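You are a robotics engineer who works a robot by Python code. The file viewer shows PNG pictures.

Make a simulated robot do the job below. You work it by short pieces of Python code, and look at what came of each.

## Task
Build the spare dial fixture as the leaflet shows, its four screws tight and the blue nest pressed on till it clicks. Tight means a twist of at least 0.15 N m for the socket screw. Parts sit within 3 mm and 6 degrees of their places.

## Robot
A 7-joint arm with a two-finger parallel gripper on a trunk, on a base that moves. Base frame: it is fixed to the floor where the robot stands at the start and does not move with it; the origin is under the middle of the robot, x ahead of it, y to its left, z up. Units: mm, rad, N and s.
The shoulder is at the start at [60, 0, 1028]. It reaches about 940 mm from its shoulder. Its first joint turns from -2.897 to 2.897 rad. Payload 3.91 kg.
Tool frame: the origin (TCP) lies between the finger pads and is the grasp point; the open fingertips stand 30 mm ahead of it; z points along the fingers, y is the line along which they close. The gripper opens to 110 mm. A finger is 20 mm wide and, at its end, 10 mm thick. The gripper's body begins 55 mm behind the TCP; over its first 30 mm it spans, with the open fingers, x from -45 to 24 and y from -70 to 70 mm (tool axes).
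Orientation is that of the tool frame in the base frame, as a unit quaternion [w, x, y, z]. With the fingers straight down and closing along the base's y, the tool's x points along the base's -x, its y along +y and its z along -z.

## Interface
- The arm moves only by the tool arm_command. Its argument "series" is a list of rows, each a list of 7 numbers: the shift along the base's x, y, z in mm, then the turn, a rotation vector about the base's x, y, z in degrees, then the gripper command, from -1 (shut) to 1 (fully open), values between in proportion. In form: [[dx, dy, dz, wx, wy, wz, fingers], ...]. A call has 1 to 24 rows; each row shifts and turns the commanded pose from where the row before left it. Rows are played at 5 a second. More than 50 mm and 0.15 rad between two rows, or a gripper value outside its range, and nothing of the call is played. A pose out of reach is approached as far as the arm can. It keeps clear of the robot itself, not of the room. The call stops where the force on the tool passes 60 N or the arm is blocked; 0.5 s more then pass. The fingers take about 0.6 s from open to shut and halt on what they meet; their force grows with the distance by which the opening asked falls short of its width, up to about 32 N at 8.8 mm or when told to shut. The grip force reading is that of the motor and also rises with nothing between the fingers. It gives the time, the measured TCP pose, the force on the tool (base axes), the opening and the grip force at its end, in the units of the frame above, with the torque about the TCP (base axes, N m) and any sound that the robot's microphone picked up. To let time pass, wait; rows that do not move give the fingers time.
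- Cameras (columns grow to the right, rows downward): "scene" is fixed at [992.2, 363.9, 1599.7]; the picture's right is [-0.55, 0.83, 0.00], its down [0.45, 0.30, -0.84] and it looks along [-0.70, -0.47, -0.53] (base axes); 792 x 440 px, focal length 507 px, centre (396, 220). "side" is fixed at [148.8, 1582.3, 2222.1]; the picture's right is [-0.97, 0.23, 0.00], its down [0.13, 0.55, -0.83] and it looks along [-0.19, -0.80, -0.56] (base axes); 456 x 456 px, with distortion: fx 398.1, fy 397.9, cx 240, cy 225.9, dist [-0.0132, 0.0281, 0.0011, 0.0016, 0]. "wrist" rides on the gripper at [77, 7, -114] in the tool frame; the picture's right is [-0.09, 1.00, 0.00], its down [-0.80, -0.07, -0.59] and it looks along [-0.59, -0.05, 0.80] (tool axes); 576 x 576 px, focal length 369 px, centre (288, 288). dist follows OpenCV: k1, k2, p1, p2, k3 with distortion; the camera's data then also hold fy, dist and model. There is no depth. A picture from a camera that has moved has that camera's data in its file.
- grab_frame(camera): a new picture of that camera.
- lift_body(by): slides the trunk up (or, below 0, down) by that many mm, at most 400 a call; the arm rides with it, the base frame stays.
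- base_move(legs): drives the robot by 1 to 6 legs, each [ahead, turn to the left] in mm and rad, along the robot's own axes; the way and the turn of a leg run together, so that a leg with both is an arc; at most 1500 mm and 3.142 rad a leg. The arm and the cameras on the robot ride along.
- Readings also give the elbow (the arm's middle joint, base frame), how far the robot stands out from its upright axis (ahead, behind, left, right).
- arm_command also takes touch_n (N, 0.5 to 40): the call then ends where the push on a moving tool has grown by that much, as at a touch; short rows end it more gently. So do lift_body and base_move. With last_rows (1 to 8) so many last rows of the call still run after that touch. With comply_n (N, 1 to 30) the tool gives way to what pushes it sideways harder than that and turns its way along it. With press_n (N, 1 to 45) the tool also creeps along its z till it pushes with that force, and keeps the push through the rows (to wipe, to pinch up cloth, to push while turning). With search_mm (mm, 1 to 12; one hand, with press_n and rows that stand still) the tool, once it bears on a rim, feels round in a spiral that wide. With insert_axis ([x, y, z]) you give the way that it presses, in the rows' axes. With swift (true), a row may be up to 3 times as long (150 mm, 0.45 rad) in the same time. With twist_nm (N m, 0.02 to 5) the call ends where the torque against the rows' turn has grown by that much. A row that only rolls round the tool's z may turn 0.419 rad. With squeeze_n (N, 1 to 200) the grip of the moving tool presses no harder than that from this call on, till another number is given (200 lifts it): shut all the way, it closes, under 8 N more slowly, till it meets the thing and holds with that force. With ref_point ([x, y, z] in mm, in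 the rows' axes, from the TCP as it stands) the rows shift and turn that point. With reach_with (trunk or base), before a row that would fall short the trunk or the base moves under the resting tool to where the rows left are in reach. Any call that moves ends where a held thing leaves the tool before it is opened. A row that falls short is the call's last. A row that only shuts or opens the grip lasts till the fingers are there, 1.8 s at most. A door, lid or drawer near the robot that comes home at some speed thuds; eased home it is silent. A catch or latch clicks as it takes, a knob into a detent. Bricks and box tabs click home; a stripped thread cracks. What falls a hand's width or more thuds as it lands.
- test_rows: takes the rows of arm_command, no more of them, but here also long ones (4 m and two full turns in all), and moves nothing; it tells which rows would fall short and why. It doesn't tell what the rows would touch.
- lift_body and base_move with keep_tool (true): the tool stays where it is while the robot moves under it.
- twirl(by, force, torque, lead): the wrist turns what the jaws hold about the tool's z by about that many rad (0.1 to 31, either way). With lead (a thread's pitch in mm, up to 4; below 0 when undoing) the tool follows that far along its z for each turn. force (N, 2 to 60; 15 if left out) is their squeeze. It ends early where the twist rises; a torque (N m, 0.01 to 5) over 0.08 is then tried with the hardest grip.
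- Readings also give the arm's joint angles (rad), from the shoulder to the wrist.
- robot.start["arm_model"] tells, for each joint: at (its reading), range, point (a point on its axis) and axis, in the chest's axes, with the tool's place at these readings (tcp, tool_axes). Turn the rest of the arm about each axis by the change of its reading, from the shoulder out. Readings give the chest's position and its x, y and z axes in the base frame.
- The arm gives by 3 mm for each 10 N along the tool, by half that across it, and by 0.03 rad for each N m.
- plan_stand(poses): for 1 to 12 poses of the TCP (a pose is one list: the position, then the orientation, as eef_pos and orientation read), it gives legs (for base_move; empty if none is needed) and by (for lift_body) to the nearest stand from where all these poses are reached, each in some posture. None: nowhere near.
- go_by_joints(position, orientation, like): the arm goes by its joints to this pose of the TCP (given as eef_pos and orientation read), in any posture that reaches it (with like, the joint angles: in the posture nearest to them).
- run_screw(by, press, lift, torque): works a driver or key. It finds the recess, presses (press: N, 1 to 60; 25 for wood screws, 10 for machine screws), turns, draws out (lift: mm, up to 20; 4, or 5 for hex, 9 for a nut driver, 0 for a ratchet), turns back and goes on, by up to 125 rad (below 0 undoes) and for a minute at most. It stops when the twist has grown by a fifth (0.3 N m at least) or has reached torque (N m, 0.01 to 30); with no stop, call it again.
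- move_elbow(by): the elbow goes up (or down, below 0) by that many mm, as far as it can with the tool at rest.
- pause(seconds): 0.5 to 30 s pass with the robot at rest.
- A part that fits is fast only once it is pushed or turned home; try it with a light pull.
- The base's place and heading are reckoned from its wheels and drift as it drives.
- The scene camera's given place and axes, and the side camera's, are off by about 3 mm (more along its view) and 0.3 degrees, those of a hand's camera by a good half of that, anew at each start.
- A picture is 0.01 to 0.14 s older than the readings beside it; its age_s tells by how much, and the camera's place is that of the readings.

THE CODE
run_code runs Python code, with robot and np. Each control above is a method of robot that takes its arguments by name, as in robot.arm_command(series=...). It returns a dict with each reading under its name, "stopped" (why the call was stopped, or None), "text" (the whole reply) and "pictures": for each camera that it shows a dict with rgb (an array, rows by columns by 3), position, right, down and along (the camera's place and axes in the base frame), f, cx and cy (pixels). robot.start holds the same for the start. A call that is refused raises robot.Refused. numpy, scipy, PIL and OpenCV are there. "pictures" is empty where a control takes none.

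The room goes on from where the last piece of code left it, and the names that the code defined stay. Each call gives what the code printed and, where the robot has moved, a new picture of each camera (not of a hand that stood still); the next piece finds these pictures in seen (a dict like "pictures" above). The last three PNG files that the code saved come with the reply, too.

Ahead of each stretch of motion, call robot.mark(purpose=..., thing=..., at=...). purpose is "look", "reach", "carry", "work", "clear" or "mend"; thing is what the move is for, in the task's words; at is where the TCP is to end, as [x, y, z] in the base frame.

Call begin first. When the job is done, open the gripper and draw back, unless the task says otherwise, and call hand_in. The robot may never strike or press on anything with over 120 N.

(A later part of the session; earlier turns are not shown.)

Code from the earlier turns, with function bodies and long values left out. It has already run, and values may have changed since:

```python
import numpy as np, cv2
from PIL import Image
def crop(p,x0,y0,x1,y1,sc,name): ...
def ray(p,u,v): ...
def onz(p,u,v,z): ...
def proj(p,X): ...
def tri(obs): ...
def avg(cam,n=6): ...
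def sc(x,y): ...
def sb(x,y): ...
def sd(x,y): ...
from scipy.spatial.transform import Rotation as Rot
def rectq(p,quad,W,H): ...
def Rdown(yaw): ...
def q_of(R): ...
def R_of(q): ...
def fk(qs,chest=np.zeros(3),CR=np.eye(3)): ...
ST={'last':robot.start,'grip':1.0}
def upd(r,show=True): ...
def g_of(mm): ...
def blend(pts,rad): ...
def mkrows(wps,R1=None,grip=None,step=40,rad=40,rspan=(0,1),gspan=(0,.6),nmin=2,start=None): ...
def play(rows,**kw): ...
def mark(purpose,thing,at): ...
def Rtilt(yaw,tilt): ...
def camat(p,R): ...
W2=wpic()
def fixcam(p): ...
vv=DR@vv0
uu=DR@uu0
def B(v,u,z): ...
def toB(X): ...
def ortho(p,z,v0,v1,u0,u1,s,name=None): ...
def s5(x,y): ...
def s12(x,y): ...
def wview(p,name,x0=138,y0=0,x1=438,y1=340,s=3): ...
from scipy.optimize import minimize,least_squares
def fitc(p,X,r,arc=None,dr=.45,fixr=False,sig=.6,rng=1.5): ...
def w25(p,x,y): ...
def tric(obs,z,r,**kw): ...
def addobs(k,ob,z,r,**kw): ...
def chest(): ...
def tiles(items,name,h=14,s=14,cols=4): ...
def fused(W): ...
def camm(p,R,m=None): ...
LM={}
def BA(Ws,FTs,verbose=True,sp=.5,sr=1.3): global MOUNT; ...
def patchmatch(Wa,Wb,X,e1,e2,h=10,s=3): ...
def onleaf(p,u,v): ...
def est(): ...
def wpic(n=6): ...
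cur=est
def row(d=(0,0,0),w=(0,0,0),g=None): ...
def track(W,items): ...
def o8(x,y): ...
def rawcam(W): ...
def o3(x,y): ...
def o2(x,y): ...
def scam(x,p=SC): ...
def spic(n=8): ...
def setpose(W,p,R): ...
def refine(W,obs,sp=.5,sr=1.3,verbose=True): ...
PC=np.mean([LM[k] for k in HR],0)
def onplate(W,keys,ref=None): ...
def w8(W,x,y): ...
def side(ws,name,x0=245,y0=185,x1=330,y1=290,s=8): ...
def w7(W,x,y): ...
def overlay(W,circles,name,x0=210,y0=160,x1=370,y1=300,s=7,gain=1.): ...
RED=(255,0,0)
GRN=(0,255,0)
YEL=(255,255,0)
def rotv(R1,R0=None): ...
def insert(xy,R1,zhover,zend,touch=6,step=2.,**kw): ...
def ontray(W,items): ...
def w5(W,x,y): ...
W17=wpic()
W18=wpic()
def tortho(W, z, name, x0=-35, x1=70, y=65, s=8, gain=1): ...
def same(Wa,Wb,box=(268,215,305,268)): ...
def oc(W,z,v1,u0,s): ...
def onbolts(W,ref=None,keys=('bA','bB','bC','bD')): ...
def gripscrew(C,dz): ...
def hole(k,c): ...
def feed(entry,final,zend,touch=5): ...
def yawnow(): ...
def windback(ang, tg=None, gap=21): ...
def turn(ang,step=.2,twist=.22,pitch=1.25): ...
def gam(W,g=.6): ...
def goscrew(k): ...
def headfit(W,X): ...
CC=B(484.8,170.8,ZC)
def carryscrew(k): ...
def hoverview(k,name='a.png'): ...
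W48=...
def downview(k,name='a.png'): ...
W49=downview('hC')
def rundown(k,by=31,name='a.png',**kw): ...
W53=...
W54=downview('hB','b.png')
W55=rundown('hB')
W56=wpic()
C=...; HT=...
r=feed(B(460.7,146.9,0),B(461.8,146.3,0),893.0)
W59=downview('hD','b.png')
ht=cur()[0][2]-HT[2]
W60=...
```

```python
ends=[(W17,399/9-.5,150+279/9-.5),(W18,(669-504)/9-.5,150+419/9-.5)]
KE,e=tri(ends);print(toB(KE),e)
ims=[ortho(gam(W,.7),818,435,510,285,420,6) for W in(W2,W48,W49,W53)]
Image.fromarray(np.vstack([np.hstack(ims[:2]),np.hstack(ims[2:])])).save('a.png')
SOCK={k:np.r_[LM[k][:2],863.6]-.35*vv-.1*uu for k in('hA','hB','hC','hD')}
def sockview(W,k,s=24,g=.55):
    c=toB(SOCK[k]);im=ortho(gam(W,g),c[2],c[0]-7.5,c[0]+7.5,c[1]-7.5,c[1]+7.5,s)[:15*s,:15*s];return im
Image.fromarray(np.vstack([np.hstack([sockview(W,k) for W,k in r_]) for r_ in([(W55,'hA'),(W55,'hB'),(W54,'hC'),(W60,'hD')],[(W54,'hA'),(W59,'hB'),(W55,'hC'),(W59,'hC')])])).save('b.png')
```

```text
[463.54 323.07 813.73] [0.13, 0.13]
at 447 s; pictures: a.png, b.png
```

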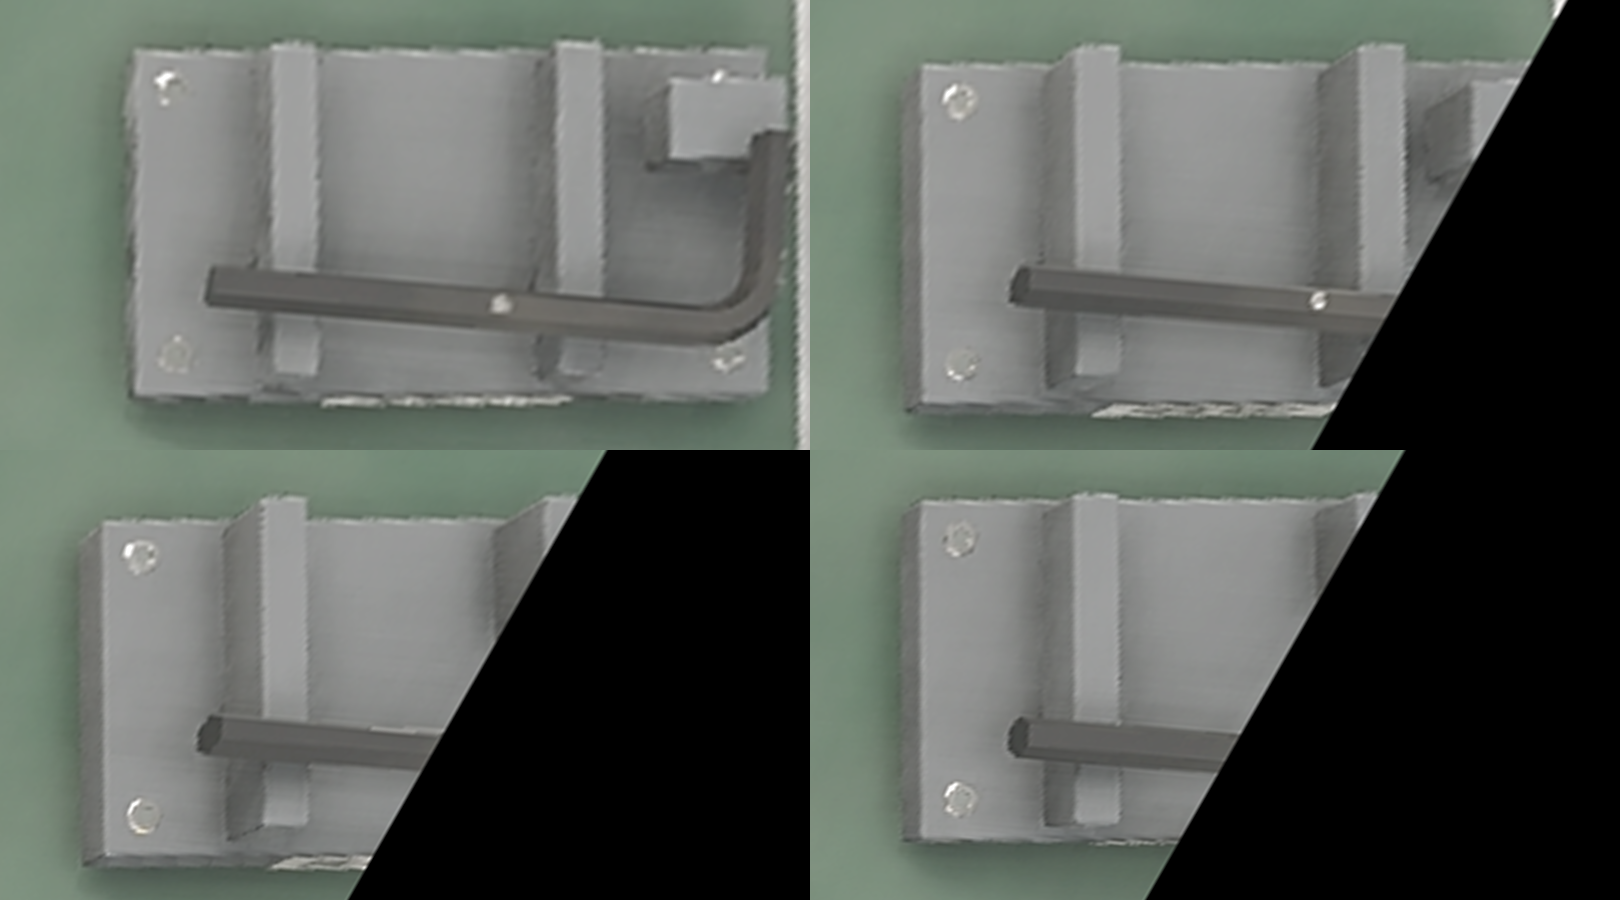

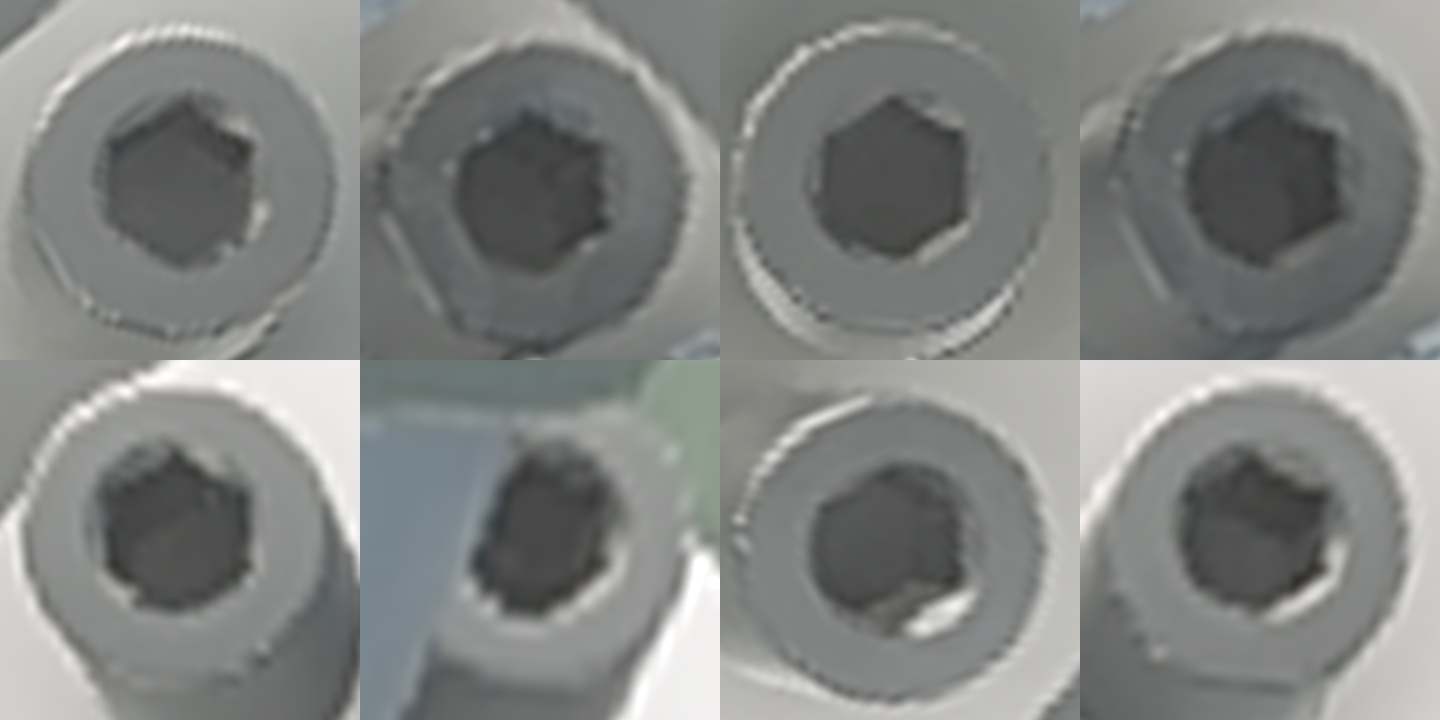

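```python
ZZ=np.array([0,0,1.])
def dirB(a): a=np.radians(a);return np.cos(a)*uu+np.sin(a)*vv
# key frame: a = along long leg toward the bend, s = along short leg toward its tip
def Rkey(a,s):
    n=np.cross(a,s);K=np.stack([a,s,n],1)
    at=np.array([1.,0,0]);st=np.array([0,-np.sqrt(.75),.5]);return K@np.stack([at,st,np.cross(at,st)],1).T
o2_,o48,o49,o53=[oc(W,818,510,285,6) for W in(W2,W48,W49,W53)]
for n,ob in dict(end=[o2_(210,286),o48(1020-810,286),o49(209,735-450),o53(1018-810,737-450)],rail=[o2_(320,43),o48(1119-810,46),o49(306,496-450),o53(1118-810,494-450)],
  railf=[o2_(320,375),o48(1122-810,374),o49(308,824-450),o53(1120-810,824-450)],basef=[o2_(136,395),o48(924-810,401),o49(106,856-450),o53(921-810,840-450)],baseb=[o2_(135,50),o48(921-810,64),o49(104,521-450),o53(922-810,500-450)]).items():
    X,e=tri(ob);print(n,toB(X),e)
KA=-3.6;RK=Rkey(dirB(KA),dirB(KA+90));KE=B(462.6,320.6,817);KG=KE+44*dirB(KA);PG=KG-RK[:,2]*28.3
pre=PG-RK[:,2]*28;p0=cur()[0]
rowsA=mkrows([[*p0[:2],920],pre+[0,0,52]-10*vv,pre],RK,grip=g_of(14),step=34,rad=16,rspan=(.08,.9),gspan=(.3,.31))
print(len(rowsA),toB(pre));print(robot.test_rows(series=rowsA[:24])['text'])
def seq(poses):
    p,R=cur();rows=[]
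    for p1,R1 in poses: rows.append(row(p1-p,rotv(R1,R)));p,R=p1,R1
    return rows
TIP=np.array([47.5,0,28.3])+32*np.array([0,-np.sqrt(.75),.5])
RU=Rkey(-vv,-ZZ)
ps=[(pre+[0,0,52],RK),(PG,RK),(PG+[0,0,70],RK)]+[(SOCK[k]+[0,0,10]-RU@TIP,RU) for k in('hB','hD','hA','hC')]
print([toB(p) for p,_ in ps]);t=robot.test_rows(series=seq(ps));print(t['text'])
```

```text
end [462.31 319.88 817.99] [0.11, 0.11, 0.18, 0.23]
rail [504.31 339.21 813.92] [0.37, 0.13, 0.42, 0.41]
railf [448.26 338.96 814.84] [0.41, 0.27, 0.43, 0.44]
basef [445.97 309.99 805.77] [0.18, 0.37, 0.13, 0.45]
baseb [505.77 310.14 804.98] [0.16, 0.14, 0.1, 0.16]
24 [431.74 362.75 865.76]
would fall short: row 14, 15, 16, 17, 19, 20, 22 (row 14: joint 4 at its end (1 is at the shoulder); short by 4.0 mm and 0.052 rad; the last pose is in reach with the trunk moved by -50.0 mm; with reach_with the robot looks for a place from which the rows are in reach)
[array([431.74, 362.75, 917.76]), array([445.72, 363.62, 841.51]), array([445.72, 363.62, 911.51]), array([556.92, 218.29, 919.75]), array([509.26, 170.8 , 919.75]), array([556.51, 170.78, 919.75]), array([509.54, 218.52, 919.75])]
would fall short: row 1, 2 (row 1: joint 4 at its end (1 is at the shoulder); short by 77.0 mm and 0.89 rad; another posture of the arm reaches the last pose; with reach_with the robot looks for a place from which the rows are in reach)
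at 447 s; pictures: scene, wrist, side
```

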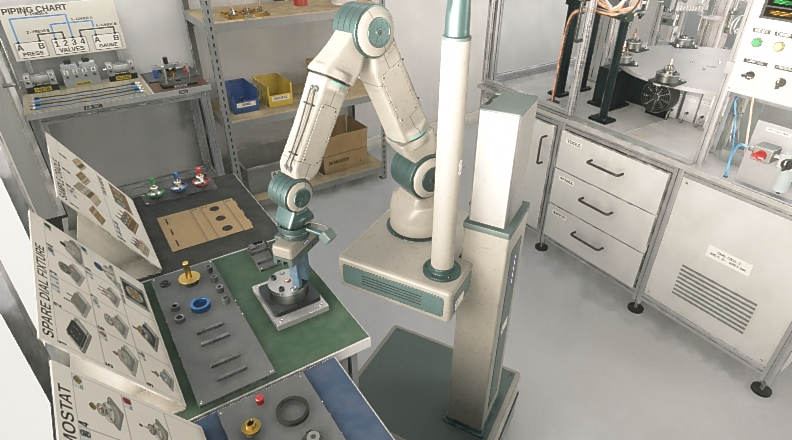

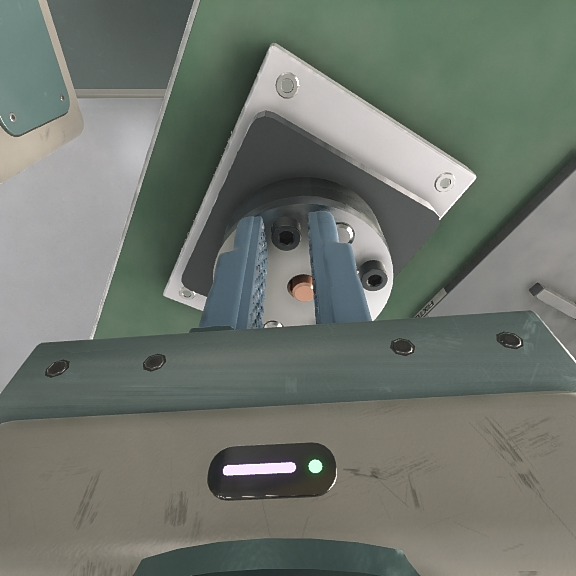

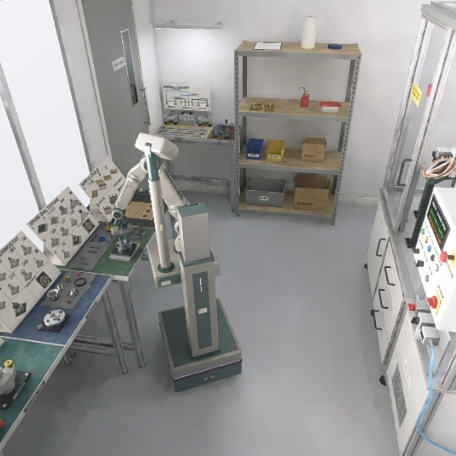

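```python
q=np.array(ST['last']['joint angles']);q[3]=2.5656;_,_,P_=fk(q,*chest());SH=P_[1];print('min dist',np.linalg.norm(P_[5]-SH),toB(SH))
KE=B(462.4,320.1,817.7);KG=KE+45*dirB(KA);PG=KG-RK[:,2]*28.3;pre=PG-RK[:,2]*11
print([np.linalg.norm(p-RK[:,2]*205-SH) for p in(PG,pre,pre+[0,0,50])])
p0=cur()[0]
rowsA=mkrows([[*p0[:2],920],pre+[0,0,60]+16*vv,pre+[0,0,8]],RK,grip=g_of(14),step=34,rad=18,rspan=(.07,.93),gspan=(.3,.31))
print(len(rowsA));print(robot.test_rows(series=rowsA[:24])['text'])
def thin(rows,k=3):
    out=[]
    for i in range(0,len(rows),k):
        a=np.array(rows[i:i+k]);Rr=Rot.identity()
        for w in a[:,3:6]: Rr=Rot.from_rotvec(w,degrees=True)*Rr
        out.append([*map(float,a[:,:3].sum(0)),*map(float,Rr.as_rotvec(degrees=True)),float(a[-1,6])])
    return out
TIP=np.array([46.5,0,28.3])+32*np.array([0,-np.sqrt(.75),.5])
pB=SOCK['hC']+[0,0,8]-RU@TIP
rowsB=mkrows([PG+[0,0,75],pB+[0,0,18]+40*uu,pB],RU,step=22,rad=30,rspan=(.1,.85),start=(PG,RK))
al=thin(rowsA)+[row(PG-pre-[0,0,8])]+thin(rowsB)+[row(SOCK[b]-SOCK[a]) for a,b in(('hC','hA'),('hA','hD'),('hD','hB'))]
print(len(rowsB),len(al));print(robot.test_rows(series=al[:24])['text'])
```

```text
min dist 281.2550685459183 [ 106.39  191.88 1028.22]
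[np.float64(289.176036079968), np.float64(284.3736621046181), np.float64(288.9168479433147)]
23
every row is in reach
22 20
every row is in reach
at 447 s; pictures: scene, wrist, side
```

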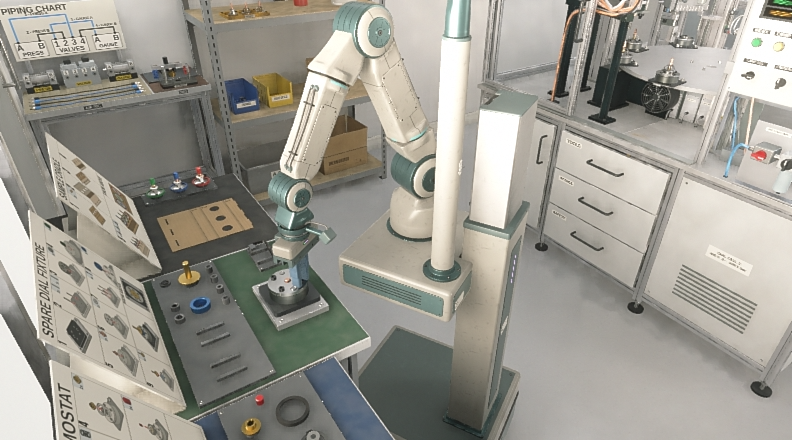

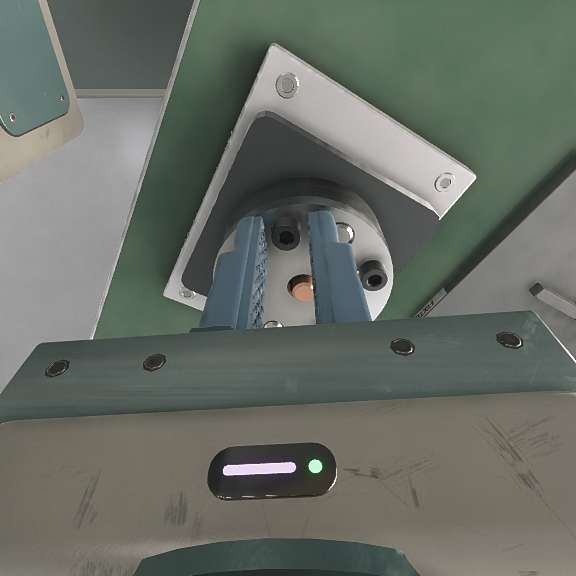

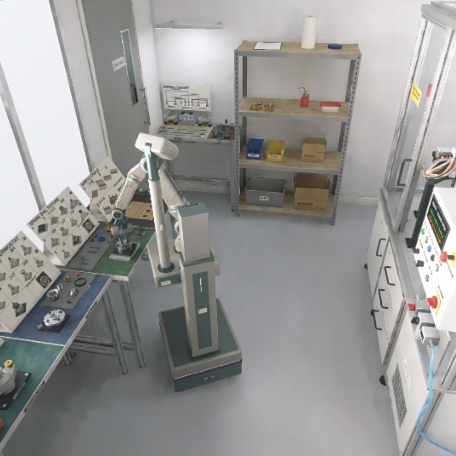

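```python
HP=np.array([[x,y,z] for x in(-10,10) for y in(-20,20) for z in(32.6,)]+[[x,y,z] for x in(-50,30) for y in(-72,72) for z in(-55,-100)]+[[x,y,z] for x in(55,105) for y in(-30,45) for z in(-95,-140)],float)
def sweep(rows,start=None,extra=None):
    p,R=cur() if start is None else start;out=[]
    P=HP if extra is None else np.vstack([HP,extra])
    for r_ in rows:
        p=p+r_[:3];R=Rot.from_rotvec(r_[3:6],degrees=True).as_matrix()@R;X=p+P@R.T
        d=np.linalg.norm(X[:,:2]-PC[:2],axis=1);h=np.where(d<52,864,np.where(d<100,825,821))
        out.append((X[:,2]-h).min())
    return np.round(out)
print(sweep(rowsA))
mark('reach','hex key',PG)
r=play(rowsA)
W61=wpic();print(toB(cur()[0]),toB(pre+[0,0,8]),r['joint angles'],rotv(RK))
ortho(gam(W61,.7),817.7,435,510,300,430,11,'a.png');
```

```text
[-1.  9. 20. 22. 20. 19. 18. 17. 55. 54. 53. 56. 55. 54. 54. 53. 53. 49. 38. 25. 12.  3.  1.]
t 451.8 pos [288.1, -491.4, 861.2] yaw 66.1 z [0.4561, -0.2054, -0.8659] F [-0.6, 0.0, -0.1] T [0.0, 0.0, 0.01] gap 13.6 gf 0.0 stop None
    ["joints allow a turn about the tool's z of: [6.283, -2.443]", 'stops so far: 1, the hardest at 84 N']
[439.81 364.96 859.35] [439.96 363.78 859.73] [-0.752, 0.382, -0.328, 2.557, -1.005, -0.449, -1.052] [ 0.08 -0.03  0.12]
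at 452 s; pictures: scene, wrist, side, a.png
```

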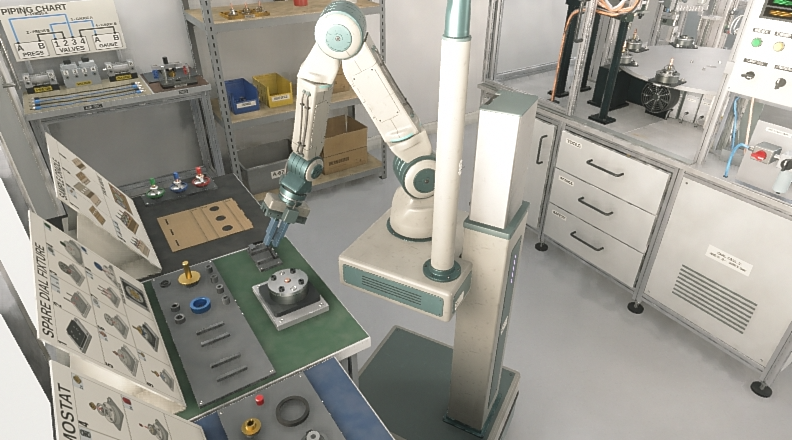

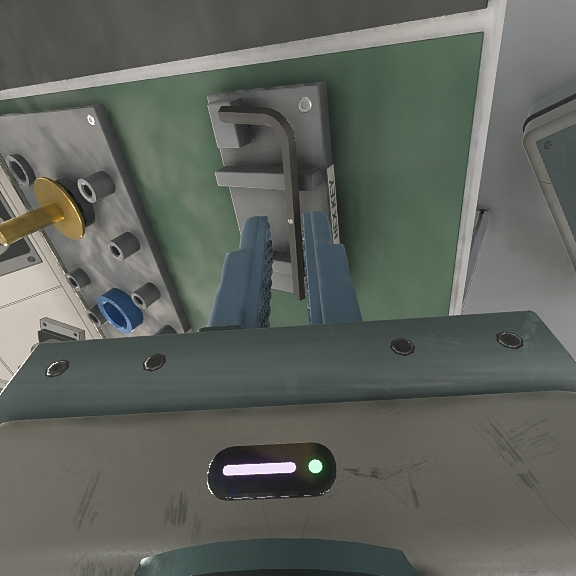

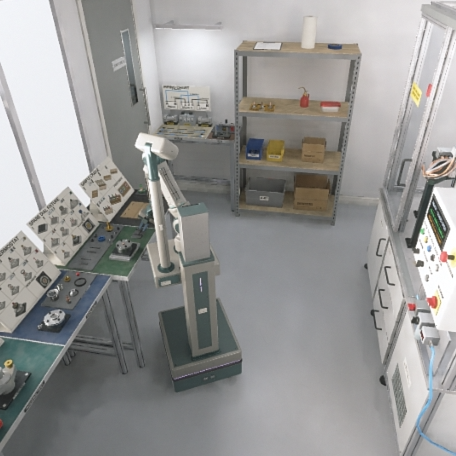

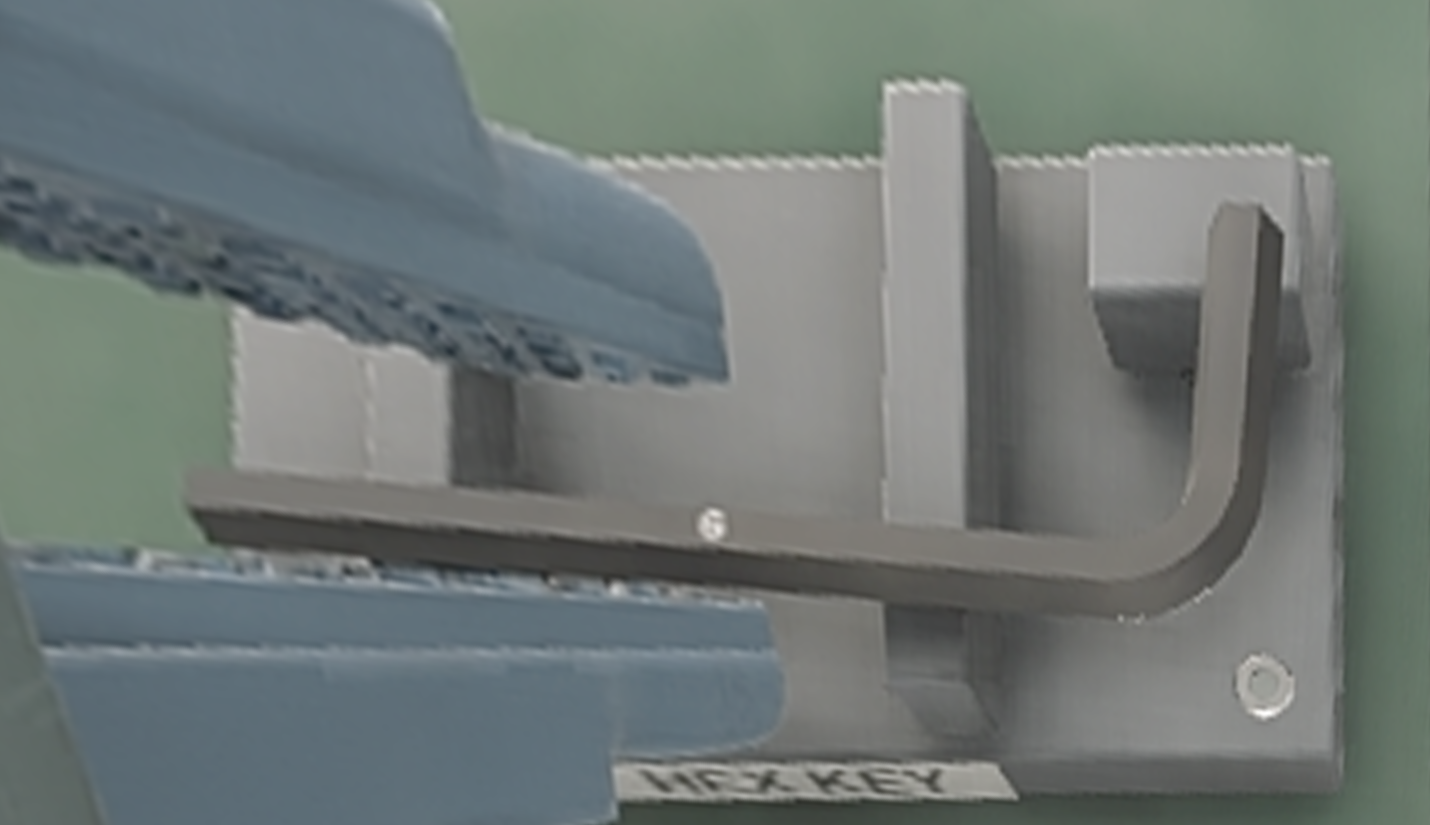

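```python
RH=6/np.sqrt(3)
def keypts(Bd,a,s,La,Ls):
    # Bd = crossing of the two axes; returns hex corners at the long end and at the tip
    n=np.cross(a,s);t=np.radians(np.arange(6)*60.)
    E=Bd-a*La+RH*(np.cos(t)[:,None]*s+np.sin(t)[:,None]*n)
    T=Bd+s*Ls+RH*(-np.cos(t)[:,None]*a+np.sin(t)[:,None]*n)
    return E,T
def keylines(Bd,a,s,La,Ls,rb=11):
    E,T=keypts(Bd,a,s,La,Ls);L_=[]
    for i in range(6): L_+=[(E[i],E[i]+a*(La-rb)),(T[i],T[i]-s*(Ls-rb)),(E[i],E[(i+1)%6]),(T[i],T[(i+1)%6])]
    return L_
def drawlines(W,lines,name,x0,y0,x1,y1,s,g=.7,circles=()):
    c=cv2.resize(np.ascontiguousarray(gam(W,g)['rgb'][y0:y1,x0:x1]),None,fx=s,fy=s,interpolation=cv2.INTER_CUBIC)
    def dots(P,col):
        for u,v in (proj(W,P)+.5-[x0,y0])*s-.5: cv2.circle(c,(int(round(u)),int(round(v))),1,col,-1)
    for A,Bb in lines: dots(np.linspace(A,Bb,max(4,int(np.linalg.norm(Bb-A)/2.5))),GRN)
    for X,rr in circles:
        t=np.linspace(0,2*np.pi,max(18,int(rr*3)),endpoint=False);dots(X+rr*(np.cos(t)[:,None]*uu+np.sin(t)[:,None]*vv),RED)
    if name: Image.fromarray(c).save(name)
    return c
o61=oc(W61,817.7,510,300,11)
print('mark',*[toB(x) if i==0 else x for i,x in enumerate(tri([o61(712,525),o2_(501,303),o48(1319-810,301)]))])
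print('rail',*[toB(x) if i==0 else x for i,x in enumerate(tri([o61(884,84),o2_(556,41),o48(1360-810,45)]))])
print('base',*[toB(x) if i==0 else x for i,x in enumerate(tri([o61(1334,751),o2_(769,391)]))])
def linedist(W,A,Bb,uv):
    a,b=proj(W,A),proj(W,Bb);d=(b-a)/np.linalg.norm(b-a);return d[0]*(uv[1]-a[1])-d[1]*(uv[0]-a[0])
def kres(x):
    Bd=B(*x[:3]);a,s=dirB(x[3]),dirB(x[3]+90);E,T=keypts(Bd,a,s,x[4],x[5]);r=[]
    for P,o in[(E[1],o61(187,463)),(E[2],o61(186,507)),(E[3],o61(212,543)),(T[2],o61(1258,203)),(T[3],o61(1283,234)),(E.mean(0),o48(210,286)),(E.mean(0),o49(209,285)),(E.mean(0),o53(208,287)),(E.mean(0),o2_(210,286))]:
        r+=list(proj(o[0],P)-o[1:])
    for P,d,o in[(E[1],a,o61(1050,533)),(E[2],a,o61(1050,574)),(E[3],a,o61(1050,612)),(T[1],-s,o61(1195,420)),(T[2],-s,o61(1243,420)),(T[3],-s,o61(1270,420)),(E.mean(0),a,o2_(660,322)),(E.mean(0),a,o48(550,312)),(E.mean(0),a,o53(390,300)),(T.mean(0),-s,o2_(765,220))]:
        r.append(linedist(o[0],P,P+d*20,o[1:]))
    return np.array(r)
s_=least_squares(kres,[456.5,411,817.7,-3.6,91.5,32]);KX=s_.x;print(KX,s_.fun)
KB=B(*KX[:3]);ka,ks=dirB(KX[3]),dirB(KX[3]+90);LA,LS=KX[4:]
drawlines(W61,keylines(KB,ka,ks,LA,LS),'a.png',200,90,340,310,5);
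```

```text
mark [458.86 366.99 821.95] [0.52, 0.17, 0.36]
rail [504.29 379.17 815.07] [0.48, 0.28, 0.25]
base [447.08 419.72 806.22] [0.5, 0.5]
[455.95 410.77 818.43  -4.28  90.95  32.56] [ 1.34  0.43  0.69  0.53  1.45  0.45  0.03  0.18 -0.04  0.25 -0.13  0.86 -0.58  0.74 -0.59  1.31 -0.07  0.65 -0.71 -0.41 -0.66  1.51 -0.48 -0.48
  1.14  0.99  1.1  -0.24]
at 452 s; pictures: a.png
```

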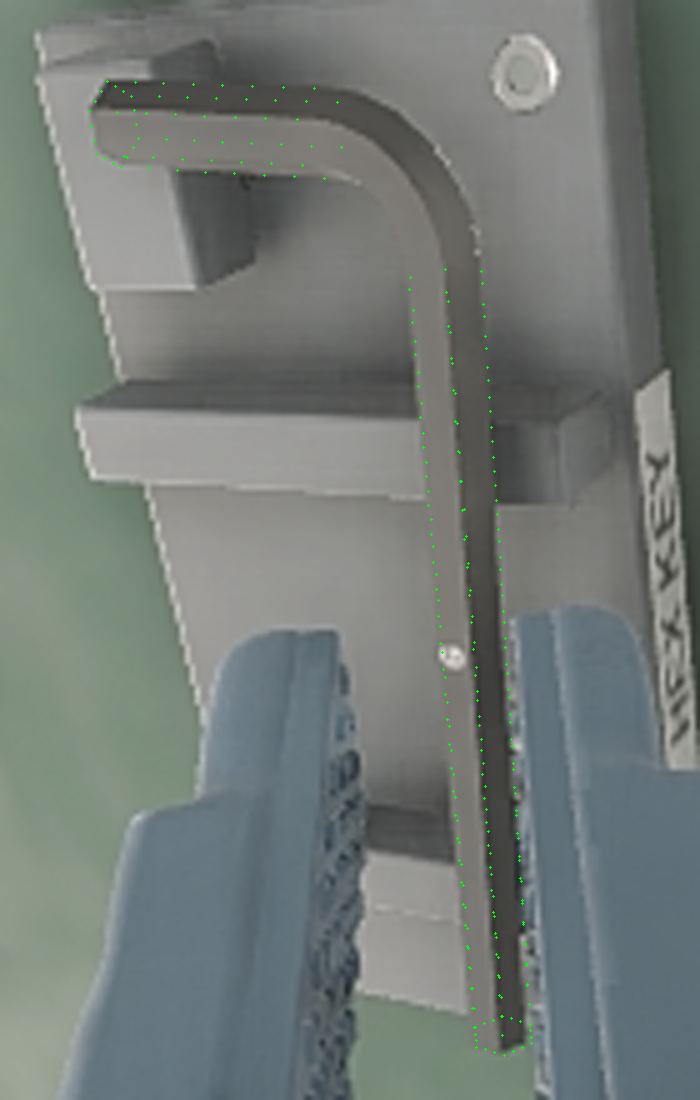

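```python
idx=list(range(10))+list(range(18,24))
s_=least_squares(lambda x:np.r_[kres(x)[idx],(x[2]-818.2)*3,(x[4]-91)*2],KX);KX1=s_.x;print(KX1,s_.fun)
KB=B(*KX1[:3]);ka,ks=dirB(KX1[3]),dirB(KX1[3]+90);LA,LS=KX1[4:]
RK=Rkey(ka,ks);KG=KB-44.5*ka;PG=KG-RK[:,2]*28.3;print(toB(PG))
p0=cur()[0];a=PG-RK[:,2]*10+[0,0,.8];w=rotv(RK)
rows=[row((a-p0)/2,w/2)]*2+[row((PG+[0,0,.5]-a)/7)]*7
r=play(rows,touch_n=3)
W62=wpic();print(toB(cur()[0]),r['joint angles'],rotv(RK));p,R=cur();print('bend in tool',R.T@(KB-p))
drawlines(W62,keylines(KB,ka,ks,LA,LS),'a.png',180,85,350,330,5);
```

```text
[456.3  410.62 818.2   -4.62  90.94  32.42] [ 0.16 -0.   -0.51  0.12  0.24  0.07  0.03  0.01 -0.03  0.09 -0.15  0.16 -0.06  1.4  -0.6  -0.58 -0.01 -0.12]
[445.78 365.12 842.7 ]
t 454.0 pos [291.7, -493.9, 844.7] yaw 65.3 z [0.4537, -0.2072, -0.8667] F [0.0, -0.4, -0.2] T [0.0, 0.0, -0.01] gap 13.6 gf 0.1 stop None
    ["joints allow a turn about the tool's z of: [6.283, -2.793]", 'stops so far: 1, the hardest at 84 N']
[444.35 365.46 843.57] [-0.803, 0.452, -0.37, 2.546, -0.922, -0.501, -1.098] [ 0.03 -0.02 -0.08]
bend in tool [44.06 -0.72 29.74]
at 454 s; pictures: scene, wrist, side, a.png
```

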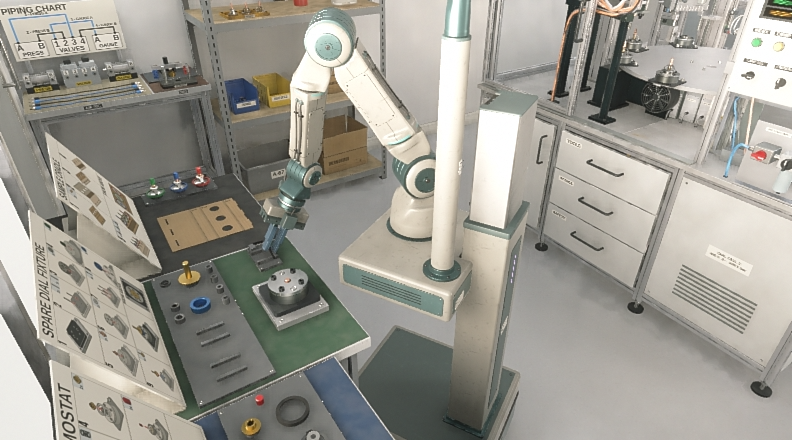

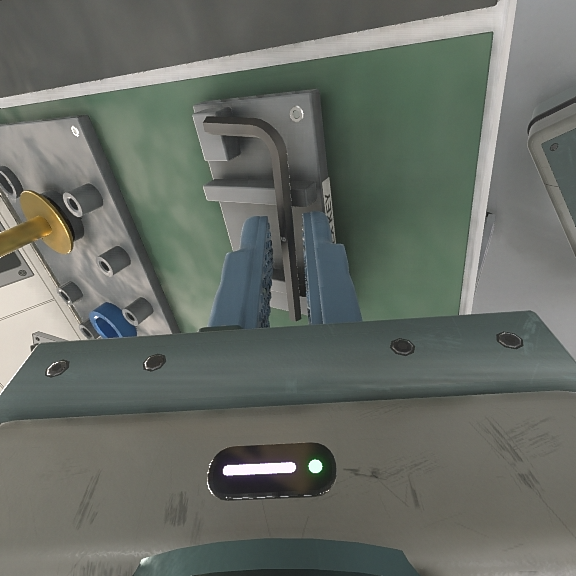

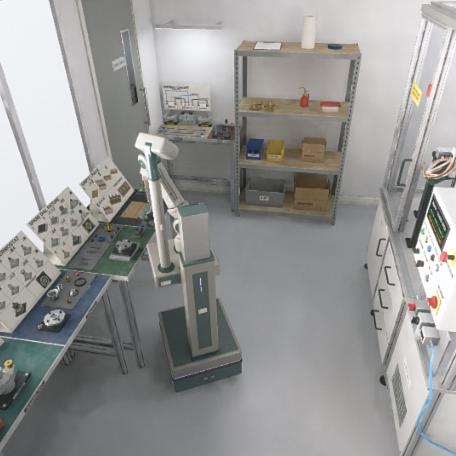

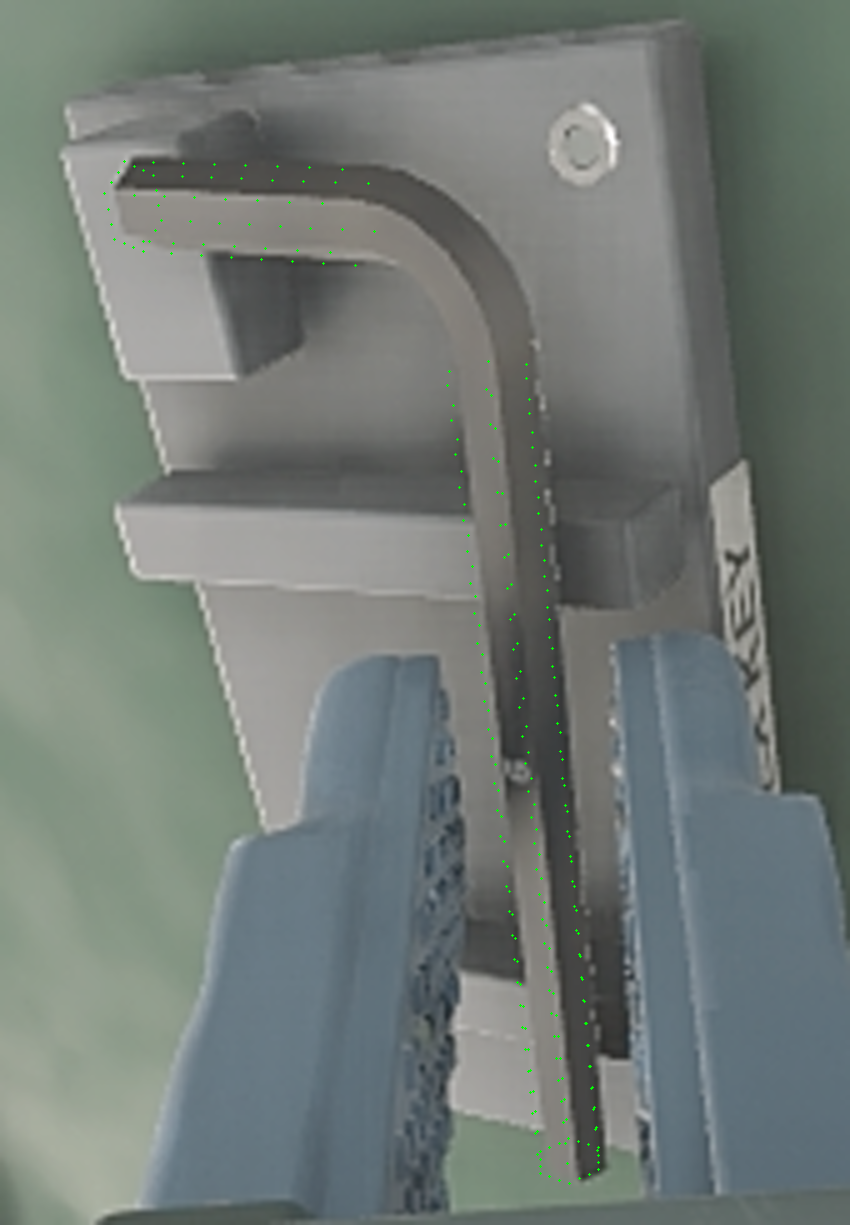

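```python
r=play([row(RK[:,2]*.45)]*3,touch_n=2.5)
if not r['stopped'] and np.linalg.norm(r['force'])<2.2:
    r=play([row(g=-1),row(g=-1)],squeeze_n=200)
W63=wpic();print(toB(cur()[0]),r['joint angles'],rotv(RK));p,R=cur();print('bend in tool',R.T@(KB-p));PG1=p.copy()
drawlines(W63,keylines(KB,ka,ks,LA,LS),'a.png',180,85,350,330,5);
```

```text
t 454.9 pos [291.9, -493.5, 842.4] yaw 65.2 z [0.4522, -0.2083, -0.8672] F [0.7, 0.0, 0.3] T [-0.02, -0.03, 0.0] gap 13.6 gf 0.0 stop None
    ["joints allow a turn about the tool's z of: [6.283, -2.793]", 'stops so far: 1, the hardest at 84 N']
t 455.7 pos [292.4, -493.7, 842.3] yaw 65.2 z [0.4522, -0.2083, -0.8672] F [-0.2, -0.2, 0.0] T [0.01, 0.0, -0.04] gap 5.4 gf 32.0 stop None
    ['mean force: [0.05, -0.1, 0.4]', "joints allow a turn about the tool's z of: [6.283, -2.793]", 'stops so far: 1, the hardest at 84 N']
[445.21 364.96 841.65] [-0.805, 0.457, -0.37, 2.545, -0.916, -0.503, -1.1] [ 0.02 -0.07 -0.05]
bend in tool [44.61 -1.   27.69]
at 456 s; pictures: scene, wrist, side, a.png
```

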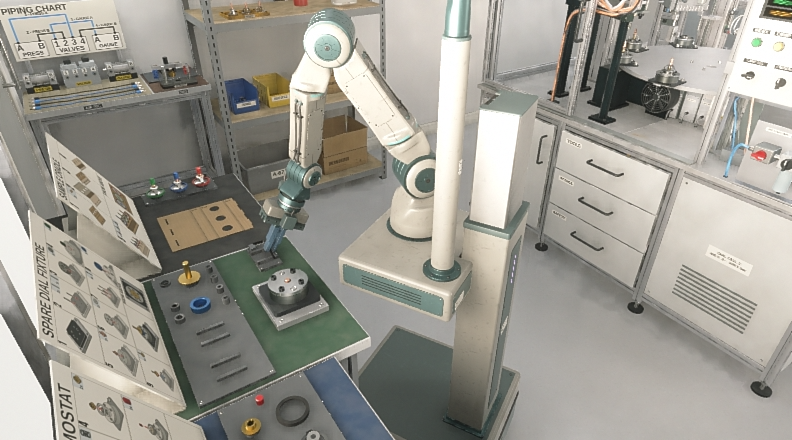

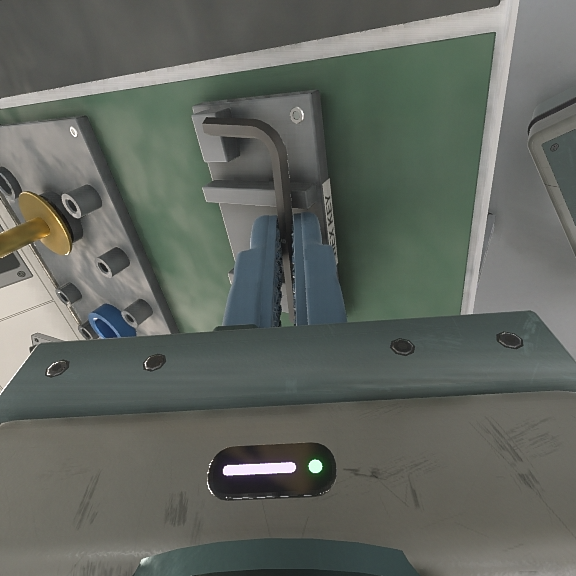

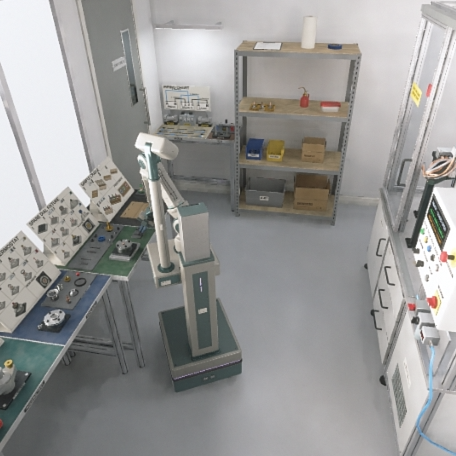

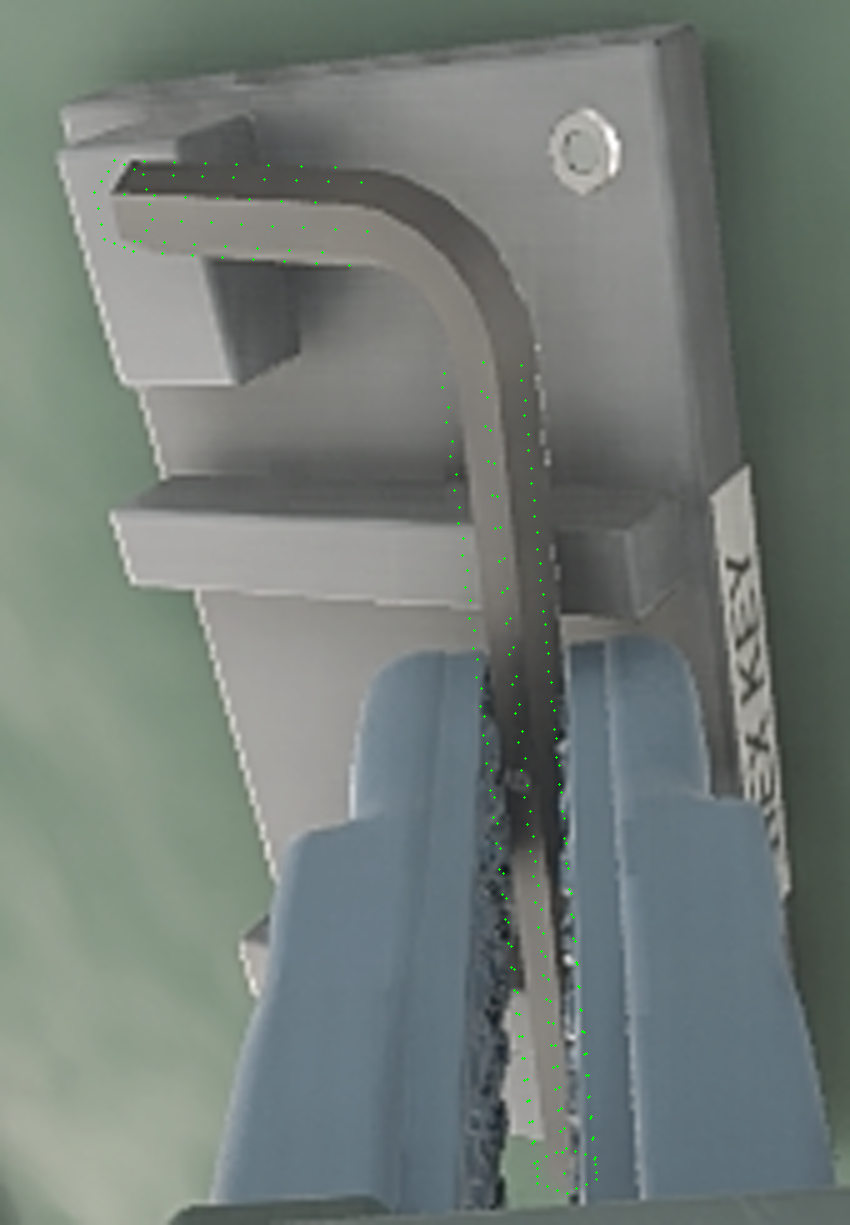

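```python
BT=np.array([44.6,.1,28.0]);AT=np.array([1.,0,0]);STL=np.array([0,-np.sqrt(.75),.5]);TIP=BT+LS*STL
HEX=dict(hA=88.,hB=92.,hC=89.,hD=88.)
def Ruse(k): return Rkey(dirB(HEX[k]-180),-ZZ)
RU=Ruse('hC');pB=SOCK['hC']+[0,0,8]-RU@TIP
mark('carry','hex key',SOCK['hC']-[0,0,4]-RU@TIP)
r=play([row((0,0,2.5)),row((0,0,3.5))]);W=wpic(3)
if same(W63,W,(276,150,294,215)) or r['finger_gap']>5:
    p0=cur()[0]
    rowsB=mkrows([p0+[0,0,70],pB+[0,0,18]+40*uu,pB],RU,step=22,rad=30,rspan=(.1,.85))
    sw=sweep(rowsB,extra=[TIP,BT,BT-AT*LA]);print(sw);t=robot.test_rows(series=rowsB[:24]);print(len(rowsB),t['text'])
    if 'every row' in t['text'] and sw[2:].min()>5:
        r=play(rowsB)
        W64=wpic();S64=spic();print(toB(cur()[0]),toB(pB),r['joint angles'],rotv(RU))
        def keynow(): p,R=cur();return keylines(p+R@BT,R@AT,R@STL,LA,LS)
        CIR=[(SOCK[k],rr) for k in SOCK for rr in(6.3,3.6)]+[(CC,45.1)]+[(LM[k],5.5) for k in('bA','bB','bC','bD')]
        drawlines(W64,keynow(),'a.png',90,60,330,330,5,circles=CIR)
```

```text
t 456.5 pos [293.1, -494.1, 848.9] yaw 65.2 z [0.4522, -0.2083, -0.8672] F [0.8, 0.0, -0.4] T [0.03, 0.0, 0.02] gap 5.4 gf 31.8 stop None
    ["joints allow a turn about the tool's z of: [6.283, -2.793]", 'stops so far: 1, the hardest at 84 N']
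held shift px [-1.22 -9.23] 0.775
[-8. -0. 11. 22. 34. 39. 43. 44. 43. 42. 42. 43. 45. 48. 52. 53. 56. 59. 16. 12.  9.  8.]
22 every row is in reach
t 461.3 pos [400.7, -376.6, 918.4] yaw -21.1 z [0.3134, 0.8068, -0.5008] F [0.6, -0.3, -0.3] T [-0.01, 0.02, 0.01] gap 5.4 gf 32.0 stop None
    ["joints allow a turn about the tool's z of: [1.222, -5.585]", 'stops so far: 1, the hardest at 84 N']
[505.98 218.59 917.94] [506.21 219.08 917.93] [-0.908, 0.66, -0.382, 2.046, -2.07, -1.464, 1.895] [ 0.18  0.13 -0.08]
at 461 s; pictures: scene, wrist, side, a.png
```

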